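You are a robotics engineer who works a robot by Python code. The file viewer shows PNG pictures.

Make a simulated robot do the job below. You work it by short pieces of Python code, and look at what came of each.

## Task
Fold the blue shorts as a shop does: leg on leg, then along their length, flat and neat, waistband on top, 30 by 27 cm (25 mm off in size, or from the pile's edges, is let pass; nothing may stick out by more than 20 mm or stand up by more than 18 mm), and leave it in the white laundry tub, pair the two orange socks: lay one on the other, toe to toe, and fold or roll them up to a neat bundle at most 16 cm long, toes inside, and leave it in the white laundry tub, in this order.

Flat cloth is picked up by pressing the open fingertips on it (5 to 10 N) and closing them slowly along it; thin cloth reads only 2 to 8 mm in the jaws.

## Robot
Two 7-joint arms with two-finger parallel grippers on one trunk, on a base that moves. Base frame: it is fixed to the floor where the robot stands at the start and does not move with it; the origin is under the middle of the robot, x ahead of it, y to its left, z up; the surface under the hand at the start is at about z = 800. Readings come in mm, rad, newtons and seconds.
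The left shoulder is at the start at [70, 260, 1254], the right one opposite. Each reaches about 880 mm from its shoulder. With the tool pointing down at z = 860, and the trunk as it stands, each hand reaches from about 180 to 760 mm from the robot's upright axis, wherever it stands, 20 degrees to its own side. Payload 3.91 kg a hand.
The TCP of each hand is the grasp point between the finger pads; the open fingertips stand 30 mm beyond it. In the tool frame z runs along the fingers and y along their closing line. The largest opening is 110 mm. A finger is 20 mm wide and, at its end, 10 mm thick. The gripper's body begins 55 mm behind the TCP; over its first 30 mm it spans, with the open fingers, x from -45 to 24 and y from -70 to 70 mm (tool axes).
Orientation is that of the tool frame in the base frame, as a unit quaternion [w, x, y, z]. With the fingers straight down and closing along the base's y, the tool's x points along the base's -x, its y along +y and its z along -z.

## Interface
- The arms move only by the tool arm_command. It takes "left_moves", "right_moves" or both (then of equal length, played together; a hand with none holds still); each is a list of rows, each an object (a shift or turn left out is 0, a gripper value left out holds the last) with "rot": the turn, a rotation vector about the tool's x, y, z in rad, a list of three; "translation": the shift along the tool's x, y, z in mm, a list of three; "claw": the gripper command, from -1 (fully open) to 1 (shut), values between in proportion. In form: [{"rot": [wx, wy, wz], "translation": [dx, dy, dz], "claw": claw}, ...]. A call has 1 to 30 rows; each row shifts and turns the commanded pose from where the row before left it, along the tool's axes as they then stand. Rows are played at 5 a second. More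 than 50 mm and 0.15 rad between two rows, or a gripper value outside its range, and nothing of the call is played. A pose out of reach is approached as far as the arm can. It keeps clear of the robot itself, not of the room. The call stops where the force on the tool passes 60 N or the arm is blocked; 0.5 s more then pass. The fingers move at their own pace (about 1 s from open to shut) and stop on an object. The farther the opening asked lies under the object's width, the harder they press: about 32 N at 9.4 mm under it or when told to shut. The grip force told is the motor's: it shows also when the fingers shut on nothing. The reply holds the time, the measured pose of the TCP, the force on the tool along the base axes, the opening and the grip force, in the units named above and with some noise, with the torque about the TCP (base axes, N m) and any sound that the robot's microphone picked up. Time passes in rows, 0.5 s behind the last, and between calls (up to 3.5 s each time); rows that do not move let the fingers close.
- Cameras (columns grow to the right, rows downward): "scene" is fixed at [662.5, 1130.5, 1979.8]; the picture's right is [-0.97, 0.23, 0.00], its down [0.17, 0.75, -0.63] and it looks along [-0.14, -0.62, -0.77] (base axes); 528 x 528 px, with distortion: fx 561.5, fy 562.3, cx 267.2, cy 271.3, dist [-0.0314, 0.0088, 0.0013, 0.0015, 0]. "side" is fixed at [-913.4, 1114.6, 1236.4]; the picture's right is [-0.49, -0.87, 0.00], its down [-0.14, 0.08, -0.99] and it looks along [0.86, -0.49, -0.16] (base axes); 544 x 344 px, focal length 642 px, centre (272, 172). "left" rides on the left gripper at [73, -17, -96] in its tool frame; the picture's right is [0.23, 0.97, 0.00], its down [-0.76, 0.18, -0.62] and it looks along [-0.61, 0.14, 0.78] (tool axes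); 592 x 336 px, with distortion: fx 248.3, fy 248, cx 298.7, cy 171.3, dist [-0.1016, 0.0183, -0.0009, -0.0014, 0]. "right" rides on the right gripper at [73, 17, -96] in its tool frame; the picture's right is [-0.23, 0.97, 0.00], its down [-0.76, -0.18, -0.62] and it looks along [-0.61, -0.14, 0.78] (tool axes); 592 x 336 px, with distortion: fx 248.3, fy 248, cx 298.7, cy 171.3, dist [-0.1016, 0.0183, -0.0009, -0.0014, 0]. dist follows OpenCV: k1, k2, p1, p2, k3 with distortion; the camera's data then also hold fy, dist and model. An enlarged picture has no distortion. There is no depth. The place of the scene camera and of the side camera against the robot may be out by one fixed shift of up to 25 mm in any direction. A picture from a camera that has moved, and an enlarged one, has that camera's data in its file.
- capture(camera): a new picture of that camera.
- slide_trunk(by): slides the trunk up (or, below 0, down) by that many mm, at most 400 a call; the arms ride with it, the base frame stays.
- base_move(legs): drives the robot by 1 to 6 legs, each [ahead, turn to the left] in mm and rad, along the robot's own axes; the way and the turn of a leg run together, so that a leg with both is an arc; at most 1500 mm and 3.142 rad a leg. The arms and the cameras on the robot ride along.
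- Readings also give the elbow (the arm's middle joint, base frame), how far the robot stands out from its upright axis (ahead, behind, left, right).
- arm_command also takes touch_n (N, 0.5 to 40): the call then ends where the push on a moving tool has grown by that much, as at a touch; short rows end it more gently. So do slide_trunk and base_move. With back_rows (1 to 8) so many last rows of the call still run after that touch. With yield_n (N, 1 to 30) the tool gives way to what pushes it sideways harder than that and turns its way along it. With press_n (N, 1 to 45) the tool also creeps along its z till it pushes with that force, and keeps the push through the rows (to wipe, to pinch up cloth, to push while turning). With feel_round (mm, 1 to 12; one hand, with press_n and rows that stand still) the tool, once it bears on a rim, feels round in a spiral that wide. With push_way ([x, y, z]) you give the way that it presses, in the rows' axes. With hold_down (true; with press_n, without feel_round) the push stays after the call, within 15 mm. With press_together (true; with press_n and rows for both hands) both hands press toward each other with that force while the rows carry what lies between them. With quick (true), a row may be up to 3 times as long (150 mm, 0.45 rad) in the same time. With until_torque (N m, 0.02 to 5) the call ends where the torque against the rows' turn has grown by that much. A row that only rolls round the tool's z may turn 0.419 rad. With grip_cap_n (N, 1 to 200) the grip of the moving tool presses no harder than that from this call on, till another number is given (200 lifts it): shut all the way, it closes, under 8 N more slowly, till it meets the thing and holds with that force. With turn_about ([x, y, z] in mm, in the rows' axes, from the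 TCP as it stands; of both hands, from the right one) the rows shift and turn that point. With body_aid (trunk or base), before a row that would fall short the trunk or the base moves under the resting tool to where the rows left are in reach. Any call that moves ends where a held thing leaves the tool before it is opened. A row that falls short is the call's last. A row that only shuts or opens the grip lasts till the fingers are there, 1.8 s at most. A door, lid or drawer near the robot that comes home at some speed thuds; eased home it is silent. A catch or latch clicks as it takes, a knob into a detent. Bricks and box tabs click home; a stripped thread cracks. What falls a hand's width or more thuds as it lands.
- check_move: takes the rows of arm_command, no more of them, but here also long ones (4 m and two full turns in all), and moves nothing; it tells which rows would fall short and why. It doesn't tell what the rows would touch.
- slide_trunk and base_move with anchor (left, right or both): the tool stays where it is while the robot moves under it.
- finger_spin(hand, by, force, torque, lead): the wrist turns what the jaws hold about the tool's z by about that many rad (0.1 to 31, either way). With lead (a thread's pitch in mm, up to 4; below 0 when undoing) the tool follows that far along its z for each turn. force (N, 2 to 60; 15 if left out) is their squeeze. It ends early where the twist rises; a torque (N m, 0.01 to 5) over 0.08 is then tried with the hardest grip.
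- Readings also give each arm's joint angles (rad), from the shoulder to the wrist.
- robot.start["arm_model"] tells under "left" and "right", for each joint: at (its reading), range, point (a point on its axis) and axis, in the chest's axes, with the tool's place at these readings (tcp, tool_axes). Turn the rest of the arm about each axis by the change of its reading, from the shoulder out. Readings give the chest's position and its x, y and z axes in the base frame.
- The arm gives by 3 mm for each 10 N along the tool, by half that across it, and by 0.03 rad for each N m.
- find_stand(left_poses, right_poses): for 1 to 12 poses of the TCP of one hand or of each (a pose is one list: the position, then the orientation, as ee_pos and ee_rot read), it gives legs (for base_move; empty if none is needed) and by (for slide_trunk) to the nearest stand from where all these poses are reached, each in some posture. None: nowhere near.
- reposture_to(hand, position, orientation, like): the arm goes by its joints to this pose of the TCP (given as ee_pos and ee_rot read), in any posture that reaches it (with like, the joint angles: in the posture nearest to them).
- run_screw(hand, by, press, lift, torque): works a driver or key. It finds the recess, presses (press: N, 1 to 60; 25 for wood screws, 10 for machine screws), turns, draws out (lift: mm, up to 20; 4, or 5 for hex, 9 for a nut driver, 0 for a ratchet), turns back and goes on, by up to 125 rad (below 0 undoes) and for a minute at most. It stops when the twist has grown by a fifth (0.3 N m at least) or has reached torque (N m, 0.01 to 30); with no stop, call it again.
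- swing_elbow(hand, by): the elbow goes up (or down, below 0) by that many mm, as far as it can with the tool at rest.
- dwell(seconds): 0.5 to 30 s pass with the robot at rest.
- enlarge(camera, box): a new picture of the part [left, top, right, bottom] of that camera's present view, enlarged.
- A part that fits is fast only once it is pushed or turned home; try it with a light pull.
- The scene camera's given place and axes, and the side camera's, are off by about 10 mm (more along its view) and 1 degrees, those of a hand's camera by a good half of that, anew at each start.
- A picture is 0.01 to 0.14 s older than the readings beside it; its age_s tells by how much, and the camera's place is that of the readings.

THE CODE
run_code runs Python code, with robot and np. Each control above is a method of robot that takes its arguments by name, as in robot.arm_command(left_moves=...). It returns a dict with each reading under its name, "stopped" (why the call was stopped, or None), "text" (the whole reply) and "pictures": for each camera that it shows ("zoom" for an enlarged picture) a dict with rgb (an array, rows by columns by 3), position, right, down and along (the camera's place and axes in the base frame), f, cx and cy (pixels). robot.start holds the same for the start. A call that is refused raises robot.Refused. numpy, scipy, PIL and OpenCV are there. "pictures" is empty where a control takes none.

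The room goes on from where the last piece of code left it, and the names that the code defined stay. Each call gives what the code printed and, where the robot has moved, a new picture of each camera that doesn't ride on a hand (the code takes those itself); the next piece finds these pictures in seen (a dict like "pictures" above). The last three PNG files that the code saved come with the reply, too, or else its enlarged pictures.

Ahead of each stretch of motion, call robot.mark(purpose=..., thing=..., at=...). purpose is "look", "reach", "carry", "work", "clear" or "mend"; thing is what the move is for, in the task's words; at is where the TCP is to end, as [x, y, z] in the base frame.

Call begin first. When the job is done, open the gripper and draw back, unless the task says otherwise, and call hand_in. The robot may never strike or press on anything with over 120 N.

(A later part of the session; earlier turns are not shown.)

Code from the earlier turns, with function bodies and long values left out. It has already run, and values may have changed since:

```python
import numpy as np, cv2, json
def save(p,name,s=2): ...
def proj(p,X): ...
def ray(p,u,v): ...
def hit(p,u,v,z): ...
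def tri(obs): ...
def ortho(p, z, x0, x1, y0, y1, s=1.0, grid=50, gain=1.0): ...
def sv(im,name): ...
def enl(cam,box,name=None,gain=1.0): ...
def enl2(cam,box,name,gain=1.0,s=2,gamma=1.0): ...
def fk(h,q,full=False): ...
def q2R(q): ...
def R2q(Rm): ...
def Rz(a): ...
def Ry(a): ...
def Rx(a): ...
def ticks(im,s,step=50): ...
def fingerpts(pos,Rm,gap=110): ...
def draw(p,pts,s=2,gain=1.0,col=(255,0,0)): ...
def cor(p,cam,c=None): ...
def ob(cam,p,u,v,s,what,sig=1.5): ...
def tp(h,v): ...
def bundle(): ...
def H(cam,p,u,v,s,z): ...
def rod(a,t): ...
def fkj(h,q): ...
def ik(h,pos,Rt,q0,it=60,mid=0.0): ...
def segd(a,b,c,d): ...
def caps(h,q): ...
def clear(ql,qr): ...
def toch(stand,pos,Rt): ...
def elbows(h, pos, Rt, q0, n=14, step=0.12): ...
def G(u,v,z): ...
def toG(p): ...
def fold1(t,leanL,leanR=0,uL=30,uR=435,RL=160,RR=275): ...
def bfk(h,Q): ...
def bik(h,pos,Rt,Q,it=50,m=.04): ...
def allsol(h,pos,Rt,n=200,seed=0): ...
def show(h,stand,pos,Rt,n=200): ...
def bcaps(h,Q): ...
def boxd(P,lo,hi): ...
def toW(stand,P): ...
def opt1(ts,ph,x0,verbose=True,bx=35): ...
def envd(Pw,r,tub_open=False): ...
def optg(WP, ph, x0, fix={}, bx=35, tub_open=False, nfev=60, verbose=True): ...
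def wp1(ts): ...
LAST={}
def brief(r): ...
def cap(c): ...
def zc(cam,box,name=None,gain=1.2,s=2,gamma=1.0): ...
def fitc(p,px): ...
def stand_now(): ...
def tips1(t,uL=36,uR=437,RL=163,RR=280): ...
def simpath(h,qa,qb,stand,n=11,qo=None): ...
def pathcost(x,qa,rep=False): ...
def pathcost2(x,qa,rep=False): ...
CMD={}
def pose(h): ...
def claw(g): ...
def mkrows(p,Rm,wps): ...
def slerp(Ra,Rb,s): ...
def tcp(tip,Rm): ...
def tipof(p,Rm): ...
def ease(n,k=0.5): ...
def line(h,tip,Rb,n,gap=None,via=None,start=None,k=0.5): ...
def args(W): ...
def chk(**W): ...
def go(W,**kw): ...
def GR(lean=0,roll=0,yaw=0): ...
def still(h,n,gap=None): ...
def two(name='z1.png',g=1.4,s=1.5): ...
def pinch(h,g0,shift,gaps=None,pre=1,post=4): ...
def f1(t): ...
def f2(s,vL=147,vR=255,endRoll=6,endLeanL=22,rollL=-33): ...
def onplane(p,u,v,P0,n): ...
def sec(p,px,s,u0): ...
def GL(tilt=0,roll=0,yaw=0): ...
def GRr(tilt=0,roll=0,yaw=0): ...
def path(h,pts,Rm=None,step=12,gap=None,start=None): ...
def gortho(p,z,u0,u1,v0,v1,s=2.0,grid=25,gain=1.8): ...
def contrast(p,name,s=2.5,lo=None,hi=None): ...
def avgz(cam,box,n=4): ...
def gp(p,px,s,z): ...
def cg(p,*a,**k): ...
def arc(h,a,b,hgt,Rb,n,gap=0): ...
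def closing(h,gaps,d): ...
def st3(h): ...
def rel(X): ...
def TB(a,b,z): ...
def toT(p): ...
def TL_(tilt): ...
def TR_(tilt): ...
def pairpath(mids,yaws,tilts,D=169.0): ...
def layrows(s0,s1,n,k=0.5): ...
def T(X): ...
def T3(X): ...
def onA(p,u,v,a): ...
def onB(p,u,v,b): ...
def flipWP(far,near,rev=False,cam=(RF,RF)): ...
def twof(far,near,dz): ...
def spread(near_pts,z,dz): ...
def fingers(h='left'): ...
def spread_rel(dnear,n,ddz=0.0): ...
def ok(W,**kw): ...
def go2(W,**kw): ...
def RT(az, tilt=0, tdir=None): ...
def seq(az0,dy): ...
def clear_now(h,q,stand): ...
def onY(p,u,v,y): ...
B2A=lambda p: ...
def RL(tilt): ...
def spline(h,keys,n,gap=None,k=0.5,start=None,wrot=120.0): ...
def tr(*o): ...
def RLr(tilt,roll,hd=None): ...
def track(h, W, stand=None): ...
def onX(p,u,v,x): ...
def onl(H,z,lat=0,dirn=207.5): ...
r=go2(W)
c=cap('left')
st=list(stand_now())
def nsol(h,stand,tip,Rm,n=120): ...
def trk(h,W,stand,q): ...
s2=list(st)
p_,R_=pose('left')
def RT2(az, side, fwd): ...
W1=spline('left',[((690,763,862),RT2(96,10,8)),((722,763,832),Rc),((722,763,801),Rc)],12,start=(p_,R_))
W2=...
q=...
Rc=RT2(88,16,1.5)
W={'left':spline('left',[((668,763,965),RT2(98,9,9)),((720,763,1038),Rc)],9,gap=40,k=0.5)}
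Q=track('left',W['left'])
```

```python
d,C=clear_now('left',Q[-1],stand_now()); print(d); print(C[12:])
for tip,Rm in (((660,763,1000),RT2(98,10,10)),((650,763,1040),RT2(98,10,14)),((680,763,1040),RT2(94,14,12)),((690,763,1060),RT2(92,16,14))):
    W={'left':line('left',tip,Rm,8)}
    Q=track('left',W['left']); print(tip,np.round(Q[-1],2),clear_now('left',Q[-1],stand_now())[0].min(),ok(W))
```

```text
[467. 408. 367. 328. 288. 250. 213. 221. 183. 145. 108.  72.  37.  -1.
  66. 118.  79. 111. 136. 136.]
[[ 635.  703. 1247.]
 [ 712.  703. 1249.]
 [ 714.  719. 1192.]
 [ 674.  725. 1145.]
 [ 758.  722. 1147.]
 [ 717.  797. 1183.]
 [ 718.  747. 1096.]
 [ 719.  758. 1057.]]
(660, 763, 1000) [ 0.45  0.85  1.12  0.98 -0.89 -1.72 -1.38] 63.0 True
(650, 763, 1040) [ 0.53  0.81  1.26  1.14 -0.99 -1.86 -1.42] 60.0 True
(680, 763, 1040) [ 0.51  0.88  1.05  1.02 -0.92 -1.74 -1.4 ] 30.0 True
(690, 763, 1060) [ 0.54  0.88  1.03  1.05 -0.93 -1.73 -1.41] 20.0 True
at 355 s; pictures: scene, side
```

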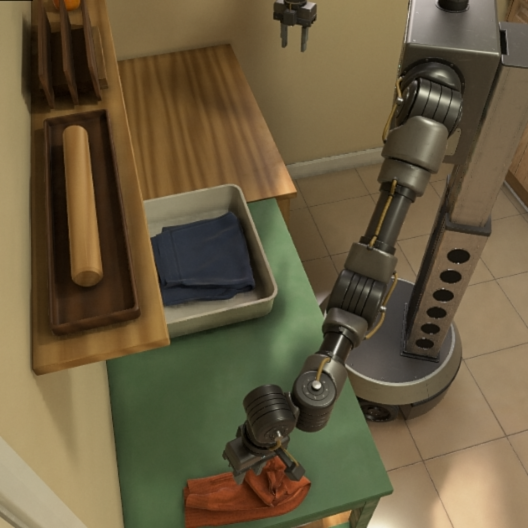

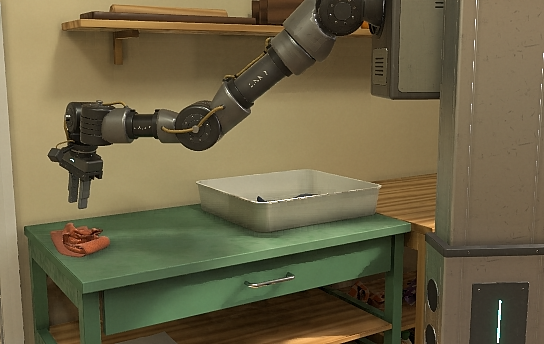

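```python
Rm=RT2(96,11,13)
W={'left':line('left',(674,763,885),Rm,5,gap=40)}
q=track('left',W['left'])[-1]; print(np.round(q,2))
for dz in range(-25,-201,-25):
    s3=list(st); s3[3]+=dz
    (q,e,el),=trk('left',[W['left'][-1]],s3,q)
print(np.round(q,2),e,np.round(el))
assert e<1
r=go2(W)
assert not r['stopped']
r=brief(robot.slide_trunk(by=-200,anchor='left')); CMD.clear()
print(r['text'][-400:])
W={'left':spline('left',[((706,763,860),RT2(91,15,5)),((720,763,834),Rc)],6,k=0.5)}
r=go2(W)
c=cap('left'); save(np.clip(c['rgb']*1.3,0,255).astype(np.uint8),'z3.png',2)
a=zc('side',[30,195,160,277],'z2.png',1.2,2)
b=zc('scene',[160,390,298,528],'z1.png',1.3,2)
print(fingers())
```

```text
[ 0.28  0.84  0.9   0.76 -0.64 -1.25 -1.45]
[ 0.64  0.88  1.12  1.06 -0.94 -1.89 -1.44] 4.631825613654342e-13 [434. 546. 976.]
t 356.4 stopped: None
left tip [674.  762.4 884.9] z [ 0.2   0.21 -0.96] y [0.97 0.1  0.22] F [-0.4, -0.3, 0.4] gap 39.8 0.0 q [ 0.28  0.84  0.9   0.76 -0.65 -1.26 -1.44] elb [375.0, 562.0, 1124.0]
right tip [ 261.5 -324.6 1130.2] z [ 0. -0. -1.] y [-0.79  0.62 -0.  ] F [-0.2, 0.0, -0.4] gap 48.4 0.2 q [ 2.11  0.75 -2.04  2.22 -1.27  0.26  1.63] elb [80.0, -469.0, 1484.0]
base [-3.1, 126.3, -0.449] chest [-3.3, 123.1, 1343.3]
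["left joints allow a turn about the tool's z of: [3.491, -6.283]", 'stops so far: 3']
t 359.8 stopped: None
left tip [674.5 762.5 885.8] z [ 0.2   0.21 -0.96] y [0.97 0.1  0.22] F [-0.2, 0.2, 0.3] gap 39.8 0.0 q [ 0.64  0.88  1.12  1.07 -0.92 -1.9  -1.46] elb [433.9, 545.0, 976.0]
right tip [ 261.6 -324.5  931.3] z [ 0. -0. -1.] y [-0.79  0.62 -0.  ] F [-0.2, -0.1, 0.3] gap 48.4 0.0 q [ 2.12  0.75 -2.04  2.22 -1.27  0.26  1.63] elb [79.0, -469.0, 1285.0]
base [-3.1, 126.3, -0.451] chest [-3.4, 123.2, 1143.5]
t_finger_force: 0.0
right_joint angles: [2.115, 0.75, -2.04, 2.218, -1.271, 0.258, 1.632]
right_elbow: [79.0, -469.0, 1285.0]
trunk travel left (down, up): [-653.0, 287.0]
robot x, y, heading: [-3.1, 126.3, -0.451]
stands out: [490.0, 280.0, 900.0, 580.0]
chest position: [-3.4, 123.2, 1143.5]
chest axes: [[0.9022, -0.4313, -0.0002], [0.4313, 0.9022, -0.0002], [0.0002, 0.0001, 1.0]]
stops so far: 3
t 361.5 stopped: None
left tip [719.5 762.9 832.9] z [ 0.03  0.28 -0.96] y [ 1.   -0.03  0.03] F [0.0, 0.3, 0.4] gap 39.8 0.1 q [ 0.76  1.03  0.5   0.58 -0.64 -1.56 -1.58] elb [446.0, 565.0, 1031.0]
right tip [ 261.8 -324.4  930.6] z [ 0. -0. -1.] y [-0.79  0.62 -0.  ] F [-0.5, -0.1, 0.0] gap 48.4 0.0 q [ 2.11  0.75 -2.04  2.22 -1.27  0.26  1.63] elb [80.0, -469.0, 1284.0]
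base [-3.1, 126.3, -0.449] chest [-3.4, 123.2, 1143.6]
["left joints allow a turn about the tool's z of: [1.571, -5.934]", 'stops so far: 3']
(array([744.42074349, 762.09680574, 833.55887421]), array([694.66476475, 763.70806365, 832.22230102]))
at 361 s; pictures: scene, side, z3.png, z2.png, z1.png
```

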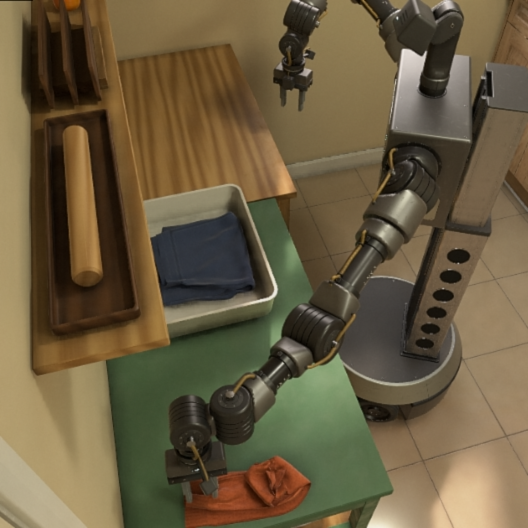

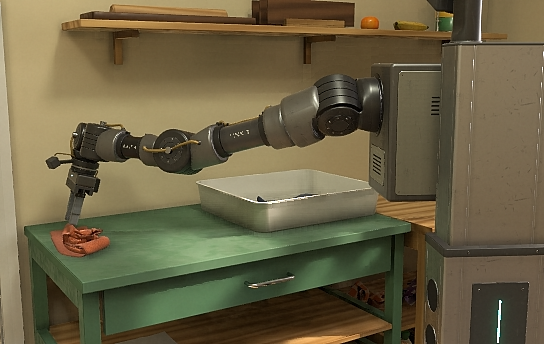

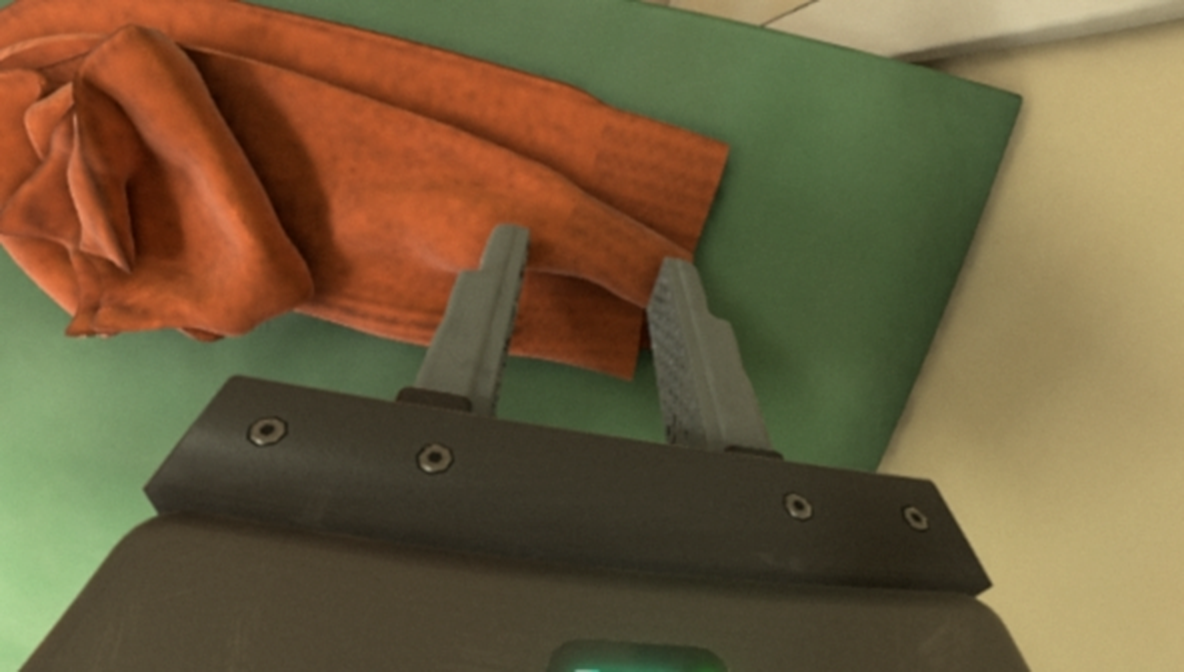

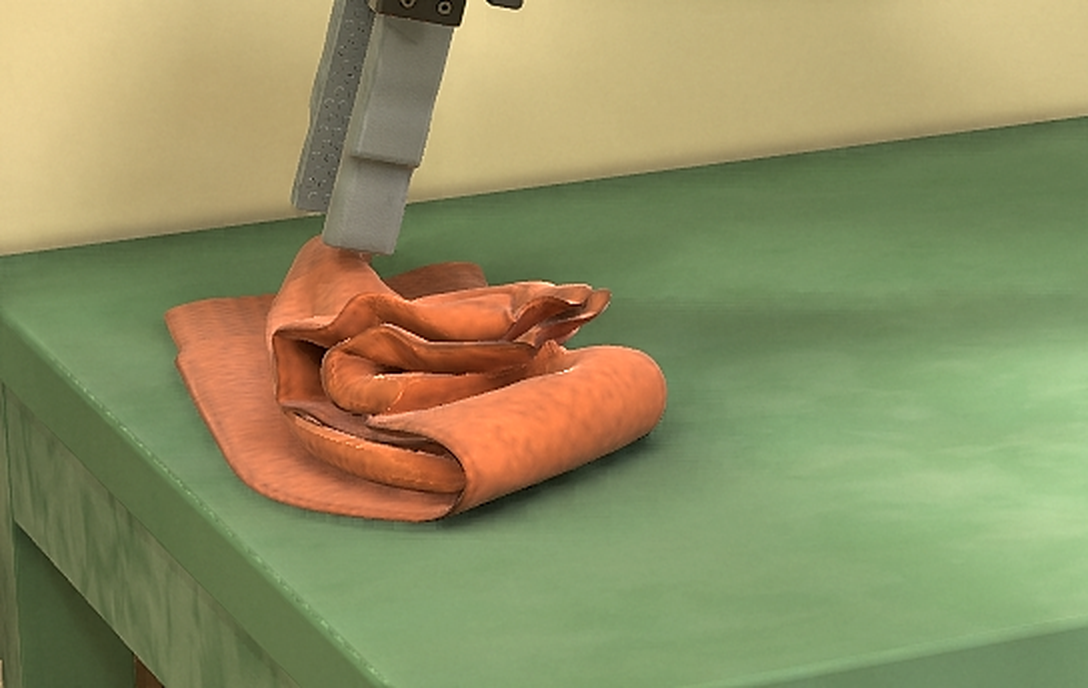

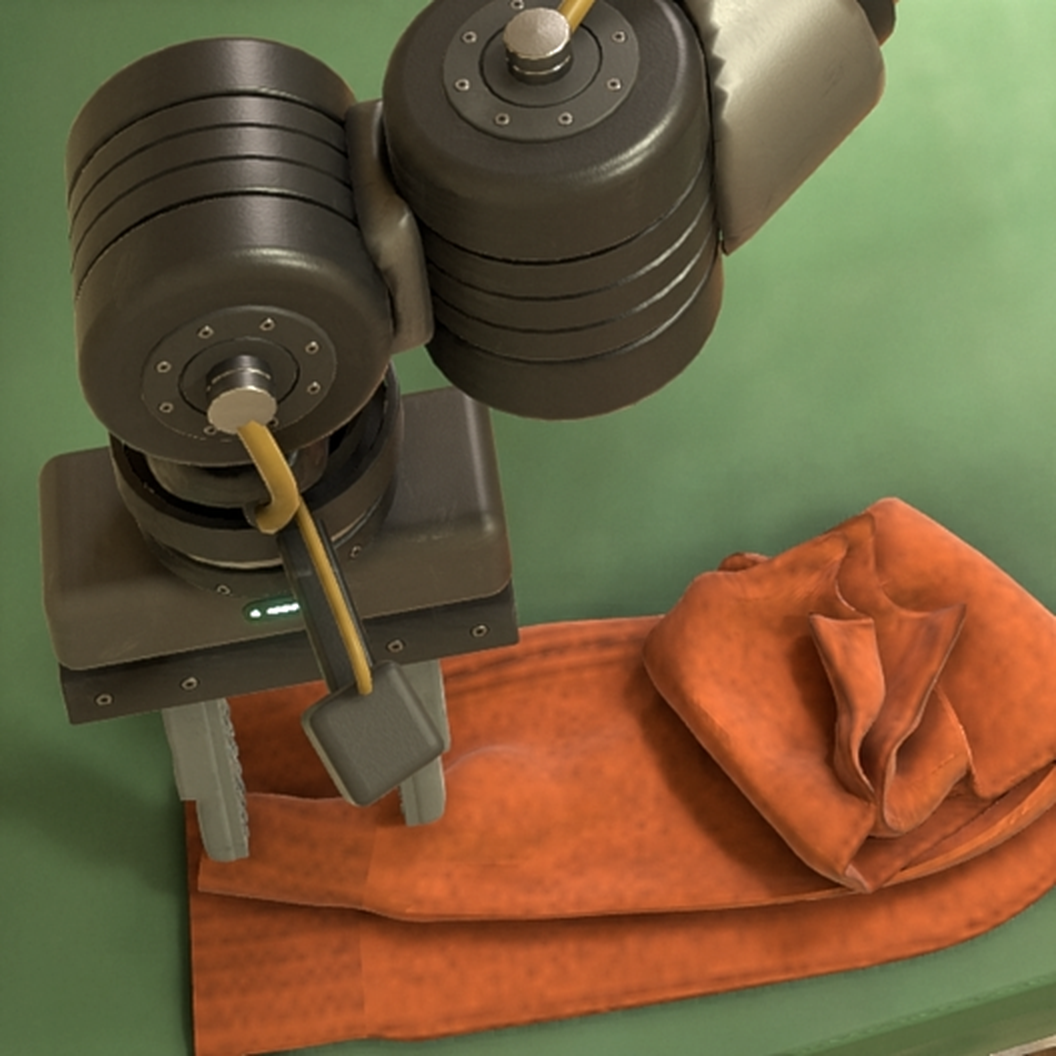

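```python
Rc1=RT2(88,16,1.0)
r=go2({'left':line('left',(718.5,768,811),Rc1,4,k=0.4)})
gaps=[35,30,25,20,15,10,5,0,0]
p_,_=CMD['left']; ux=np.array([1.,-0.03,0])
W={'left':still('left',4)+[(p_-ux*(40-max(g,4))*0.42,Rc1,g) for g in gaps]}
W['left'][-1]=(W['left'][-1][0]-ux*0.2,Rc1,0)
r=go2(W,press_n=9)
c=cap('left'); save(np.clip(c['rgb']*1.3,0,255).astype(np.uint8),'z3.png',2)
a=zc('side',[30,195,160,277],'z2.png',1.2,2)
b=zc('scene',[160,390,298,528],'z1.png',1.3,2)
```

```text
t 362.6 stopped: None
left tip [717.6 767.7 810.3] z [ 0.03  0.28 -0.96] y [ 1.   -0.03  0.02] F [0.1, 0.0, 1.4] gap 39.8 0.1 q [ 0.75  1.03  0.46  0.51 -0.59 -1.48 -1.61] elb [445.0, 565.0, 1030.0]
right tip [ 261.7 -324.4  930.6] z [ 0. -0. -1.] y [-0.79  0.62 -0.  ] F [-0.4, 0.1, 0.2] gap 48.4 0.0 q [ 2.11  0.75 -2.04  2.22 -1.27  0.26  1.63] elb [80.0, -469.0, 1284.0]
base [-3.1, 126.3, -0.451] chest [-3.5, 123.2, 1143.6]
["left joints allow a turn about the tool's z of: [1.571, -5.76]", 'stops so far: 3']
t 370.2 stopped: None
left tip [705.2 770.2 807.6] z [ 0.03  0.28 -0.96] y [ 1.   -0.04  0.02] F [3.8, -0.8, 9.0] gap 5.9 4.8 q [ 0.67  1.03  0.55  0.57 -0.69 -1.5  -1.54] elb [435.0, 571.0, 1019.0]
right tip [ 261.1 -325.3  930.2] z [ 0. -0. -1.] y [-0.79  0.62 -0.  ] F [-0.2, 0.3, 0.0] gap 48.4 0.1 q [ 2.11  0.75 -2.04  2.22 -1.27  0.26  1.63] elb [80.0, -469.0, 1284.0]
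base [-3.1, 126.3, -0.451] chest [-4.1, 122.0, 1143.6]
["left joints allow a turn about the tool's z of: [1.745, -6.109]", 'stops so far: 3']
at 370 s; pictures: scene, side, z3.png, z2.png, z1.png
```

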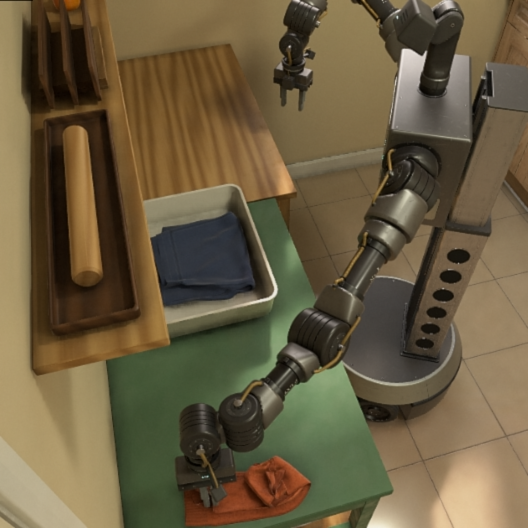

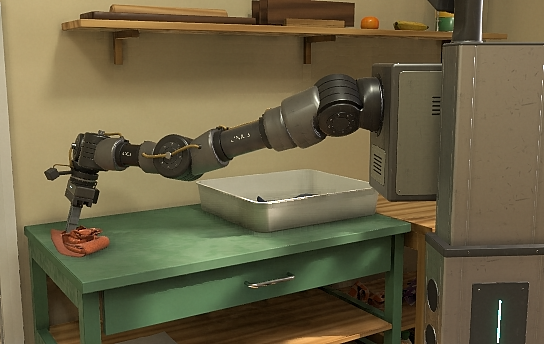

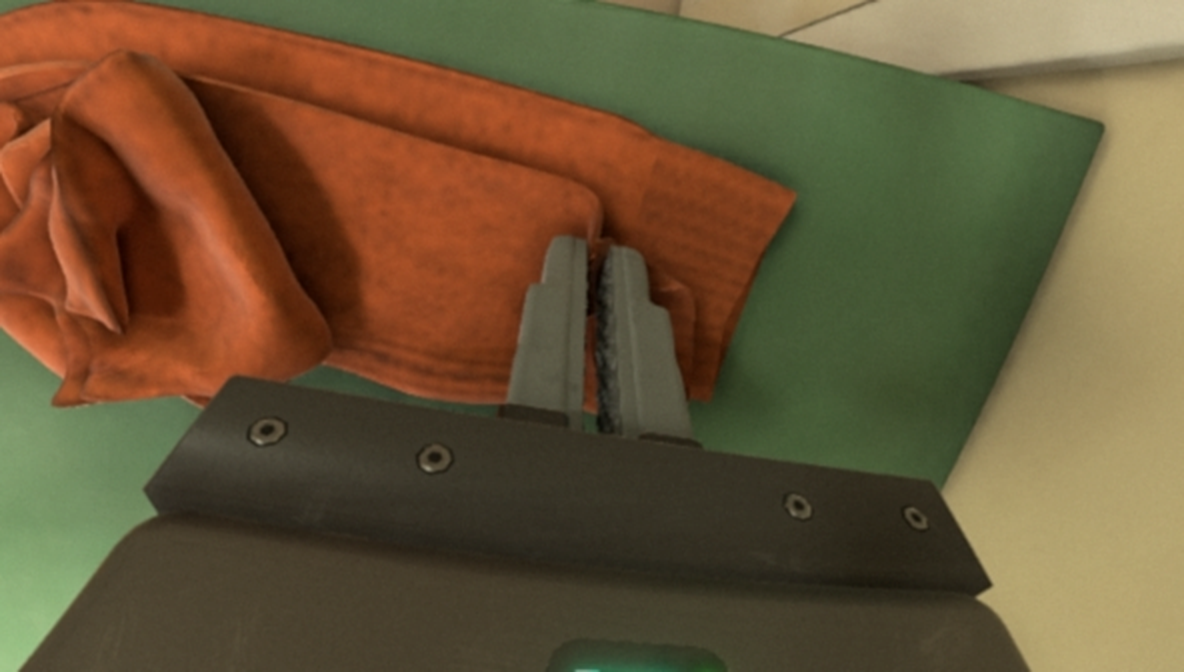

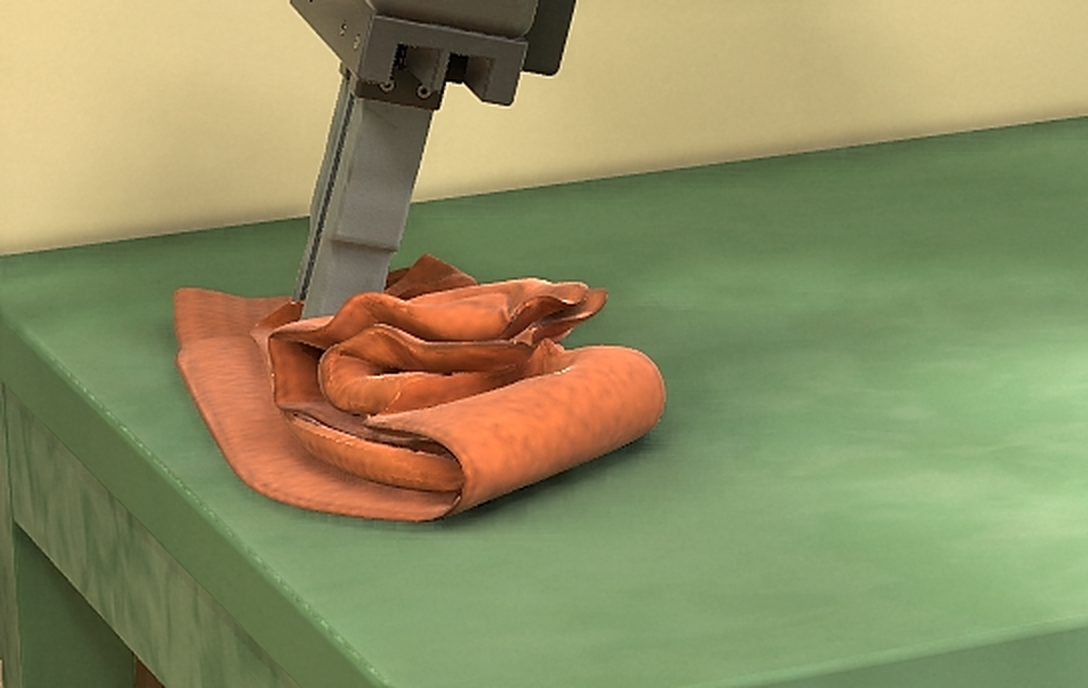

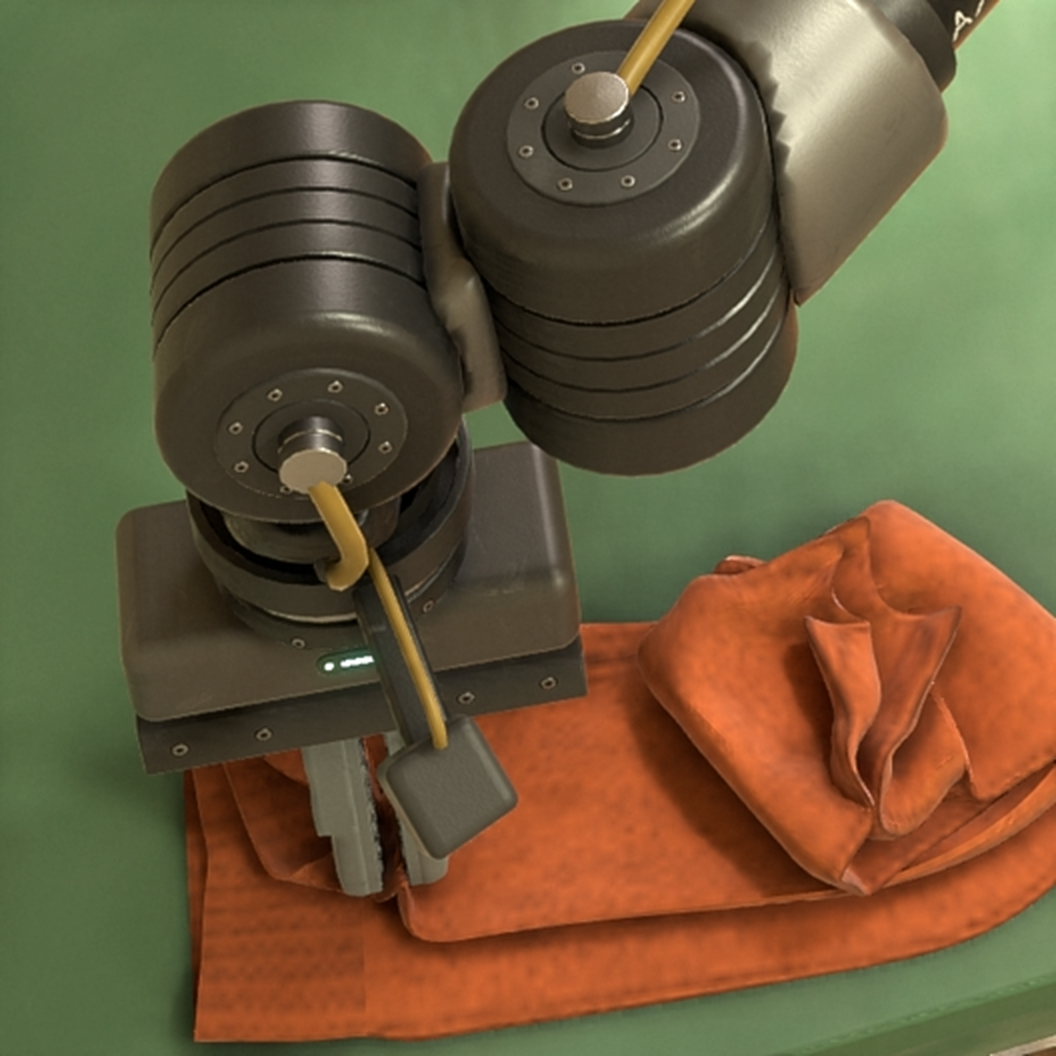

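```python
CMD.clear()
for side,fwd,tip in ((16,-2.5,(722,766,801)),(18,-2.5,(722,766,801)),(16,-2.5,(722,761,801)),(14,-2.5,(722,761,801)),(20,-2.5,(724,766,801))):
    W={'left':line('left',tip,RT2(88,side,fwd),4)}
    q=track('left',W['left'])[-1]
    print(side,fwd,tip,np.round(q,2),robot.check_move(**args(W))['text'][:160])
print('A end',hit(c,795/2,193/2,804),hit(c,745/2,290/2,804),hit(c,712/2,400/2,804),'B end',hit(c,692/2,290/2,808),hit(c,692/2,380/2,808))
```

```text
16 -2.5 (722, 766, 801) [ 0.96  1.03  0.22  0.28 -0.29 -1.4  -1.87] every row is in reach
18 -2.5 (722, 766, 801) [ 0.89  1.03  0.25  0.36 -0.38 -1.42 -1.77] every row is in reach
16 -2.5 (722, 761, 801) [ 0.92  1.03  0.26  0.33 -0.37 -1.43 -1.8 ] every row is in reach
14 -2.5 (722, 761, 801) [ 0.99  1.03  0.23  0.25 -0.25 -1.41 -1.93] every row is in reach
20 -2.5 (724, 766, 801) [ 0.86  1.02  0.24  0.4  -0.41 -1.43 -1.72] every row is in reach
A end [762.12569113 803.52621649 804.        ] [755.09200739 770.54037432 804.        ] [755.28650016 729.06087611 804.        ] B end [735.95073746 768.69048841 808.        ] [744.1755461  737.79907639 808.        ]
at 370 s; pictures: scene, side
```

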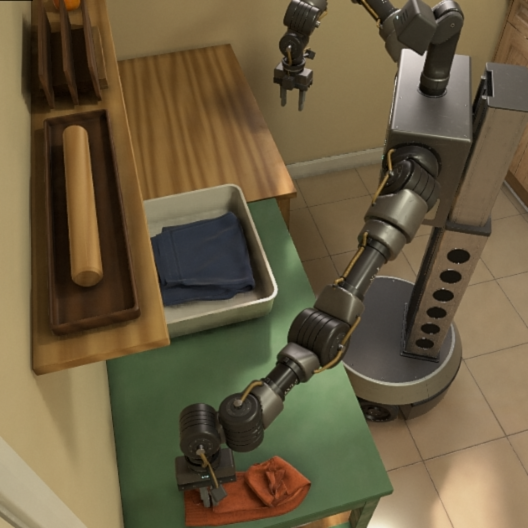

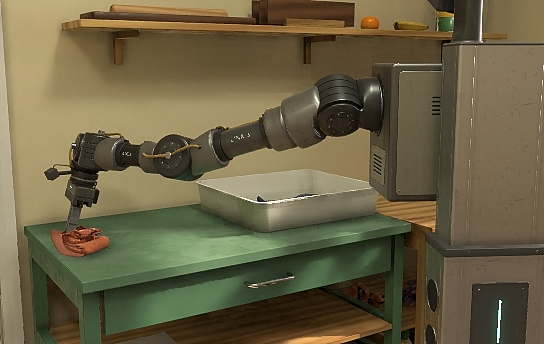

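```python
robot.mark(purpose='mend',thing='cuffs of both orange socks: grip anew, the lower cuff was missed',at=[724,757,835])
CMD.clear()
Rc2=RT2(88,18,-3.5)
S=[((704,770,813),RT2(88,16,1),6),((703,769,820),RT2(88,16.5,0),14),((709,768,825),RT2(88,17,-1.5),30),((718,767,826),RT2(88,18,-3),44),((724,766,823),Rc2,44),((724,766,819),Rc2,44)]
W={'left':[(tcp(t,Rm),Rm,g) for t,Rm,g in S]}
r=go2(W)
c=cap('left'); save(np.clip(c['rgb']*1.3,0,255).astype(np.uint8),'z3.png',2)
a=zc('side',[35,205,125,262],'z2.png',1.2,2)
b=zc('scene',[170,450,248,528],'z1.png',1.5,2)
print(fingers(),LAST.get('left_torque'),[k for k in LAST if 'torq' in k])
```

```text
t 371.8 stopped: None
left tip [721.2 767.2 813.5] z [-0.05  0.31 -0.95] y [ 1.   -0.04 -0.06] F [-0.4, 0.1, 0.7] gap 43.7 0.1 q [ 0.93  1.03  0.22  0.35 -0.38 -1.46 -1.78] elb [465.0, 552.0, 1056.0]
right tip [ 261.7 -324.2  930.8] z [ 0. -0. -1.] y [-0.79  0.62 -0.  ] F [-0.4, -0.4, -0.1] gap 48.4 0.1 q [ 2.11  0.75 -2.04  2.22 -1.27  0.26  1.63] elb [80.0, -469.0, 1284.0]
base [-3.1, 126.3, -0.449] chest [-3.5, 123.4, 1143.6]
left OFF by 6.3
["left joints allow a turn about the tool's z of: [1.222, -5.585]", 'stops so far: 3']
(array([747.97012156, 766.25486096, 811.76424754]), array([694.41541769, 768.17207162, 815.2150441 ])) None ['left_ft_torque', 'right_ft_torque']
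at 372 s; pictures: scene, side, z3.png, z2.png, z1.png
```

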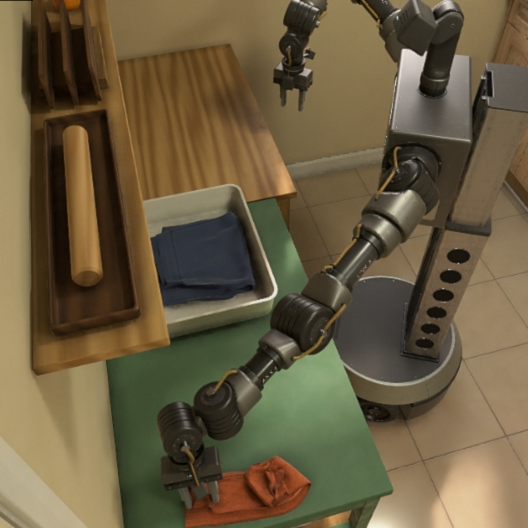

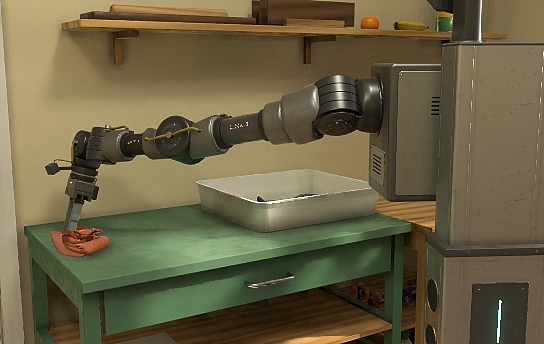

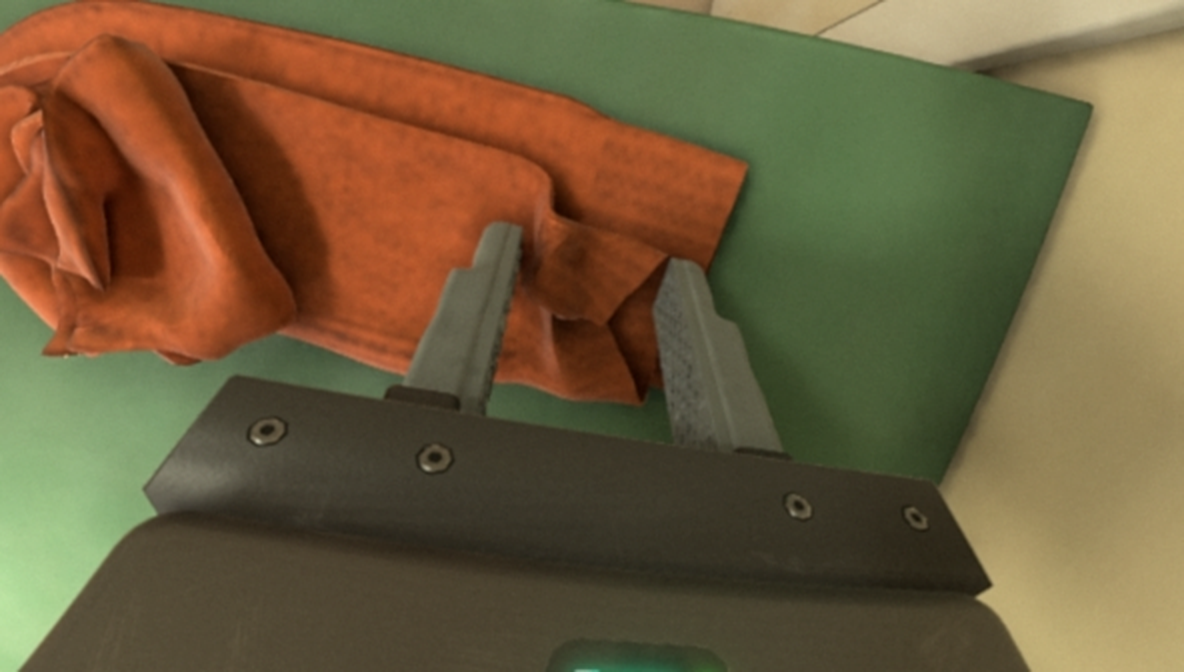

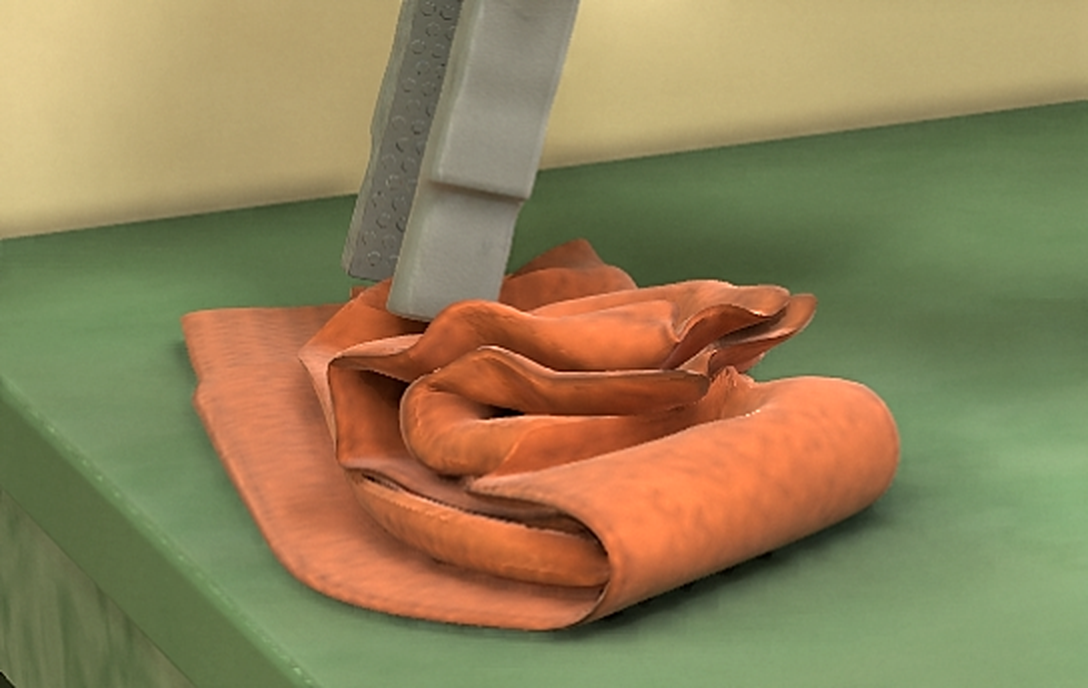

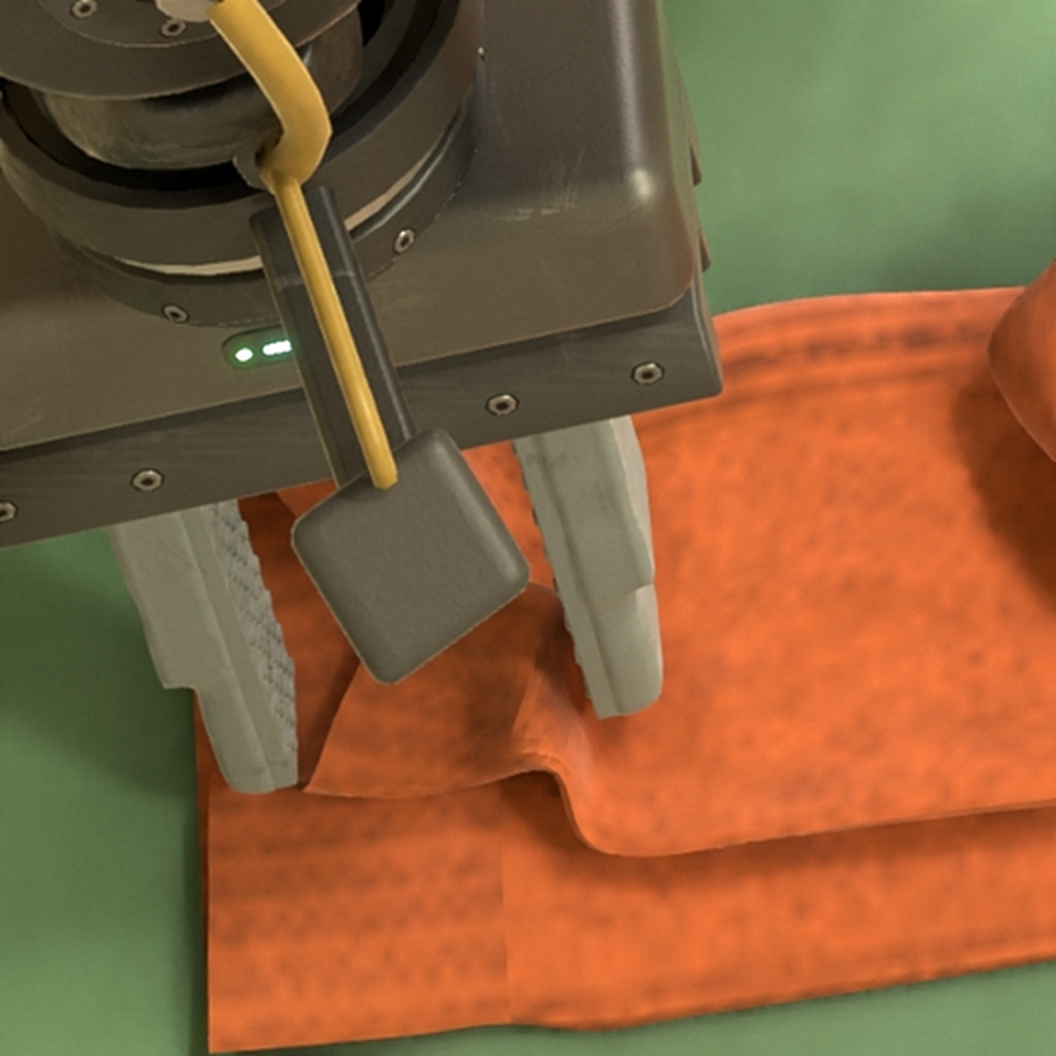

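```python
CMD.clear(); t0=np.array(LAST['left_ft_torque']); f0=np.array(LAST['left_force'])
p_,R_=pose('left')
W={'left':[(p_+np.array([0,0,-2.5]),R_,None),(p_+np.array([0,0,-4.5]),R_,None)]+[(p_+np.array([0,0,-4.5]),R_,None)]*2}
r=go2(W,press_n=9)
print(t0,LAST['left_ft_torque'],np.array(LAST['left_force'])-f0, fingers())
c=cap('left'); save(np.clip(c['rgb']*1.3,0,255).astype(np.uint8),'z3.png',2)
```

```text
t 373.1 stopped: None
left tip [721.6 767.3 807.7] z [-0.04  0.31 -0.95] y [ 1.   -0.04 -0.06] F [-1.9, -2.3, 7.9] gap 43.7 0.1 q [ 0.95  1.03  0.2   0.31 -0.34 -1.42 -1.82] elb [468.0, 549.0, 1058.0]
right tip [ 260.5 -325.5  930.1] z [ 0. -0. -1.] y [-0.79  0.62 -0.  ] F [-0.2, 0.0, 0.0] gap 48.4 0.0 q [ 2.11  0.75 -2.04  2.22 -1.27  0.26  1.63] elb [80.0, -469.0, 1284.0]
base [-3.1, 126.3, -0.451] chest [-4.9, 121.8, 1143.7]
["left joints allow a turn about the tool's z of: [1.222, -5.411]", 'stops so far: 3']
[-0.06 -0.04  0.01] [-0.15, -0.16, -0.05] [-1.5 -2.4  7.2] (array([748.39802721, 766.20776749, 806.11616356]), array([694.82977919, 768.33643241, 809.21480674]))
at 373 s; pictures: scene, side, z3.png
```

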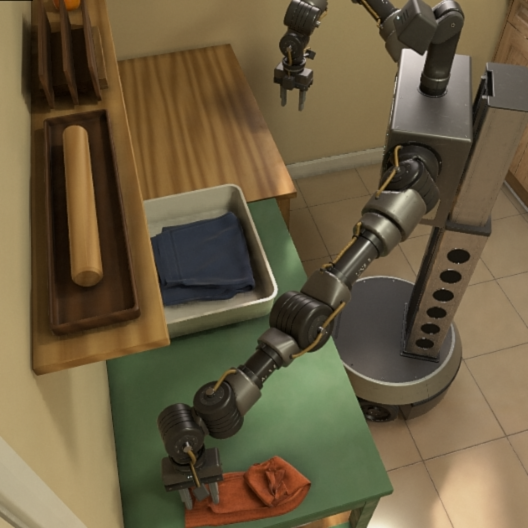

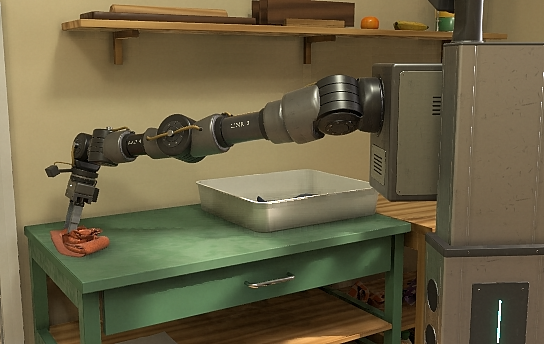

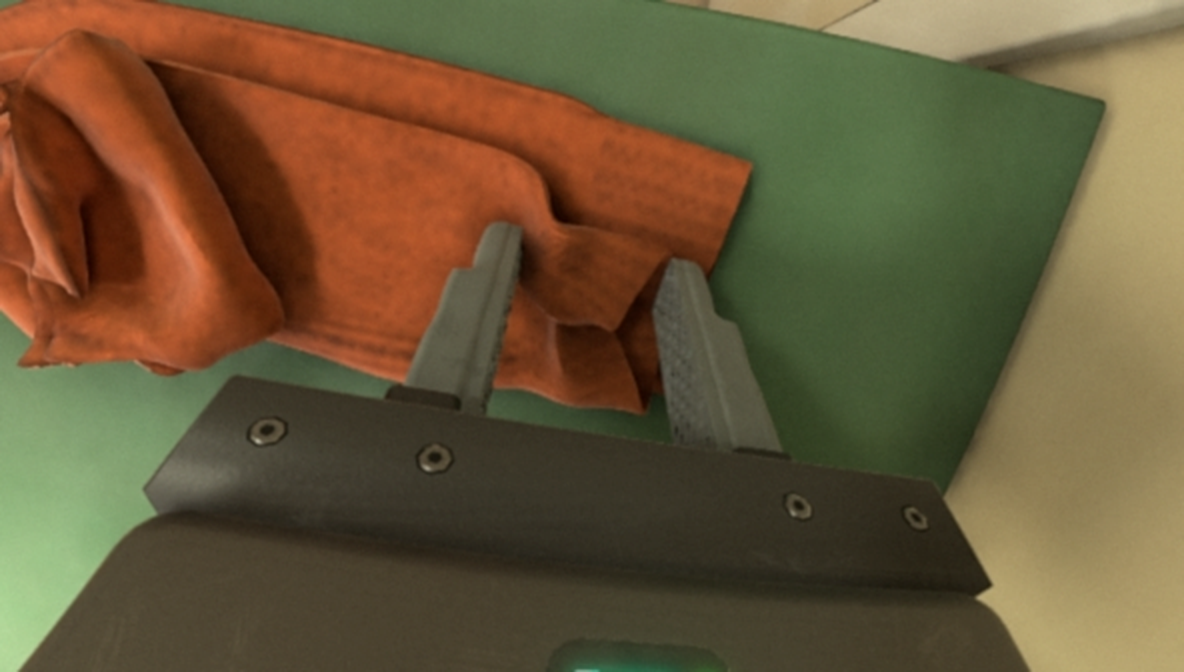

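```python
CMD.clear(); p_,R_=pose('left')
gaps=[40,36,32,28,24,20,15,10,5,0,0]
W={'left':[(p_-ux*(44-max(g,5))*0.40,R_,g) for g in gaps]}
W['left'][-1]=(W['left'][-1][0]-ux*0.2,R_,0)
r=go2(W,press_n=10)
print(LAST['left_ft_torque'])
c=cap('left'); save(np.clip(c['rgb']*1.3,0,255).astype(np.uint8),'z3.png',2)
a=zc('side',[35,205,125,262],'z2.png',1.2,2)
b=zc('scene',[170,450,248,528],'z1.png',1.5,2)
```

```text
t 380.3 stopped: None
left tip [707.6 769.  806.7] z [-0.04  0.31 -0.95] y [ 1.   -0.04 -0.06] F [4.1, -1.0, 10.4] gap 7.0 7.0 q [ 0.8   1.04  0.34  0.45 -0.58 -1.48 -1.62] elb [451.0, 563.0, 1039.0]
right tip [ 261.1 -325.3  930.2] z [ 0. -0. -1.] y [-0.79  0.62 -0.  ] F [0.0, -0.3, -0.2] gap 48.4 0.0 q [ 2.11  0.75 -2.04  2.22 -1.27  0.26  1.63] elb [80.0, -469.0, 1284.0]
base [-3.1, 126.3, -0.451] chest [-4.1, 122.0, 1143.6]
["left joints allow a turn about the tool's z of: [1.396, -5.76]", 'stops so far: 3']
[-0.01, -0.09, 0.01]
at 380 s; pictures: scene, side, z3.png, z2.png, z1.png
```

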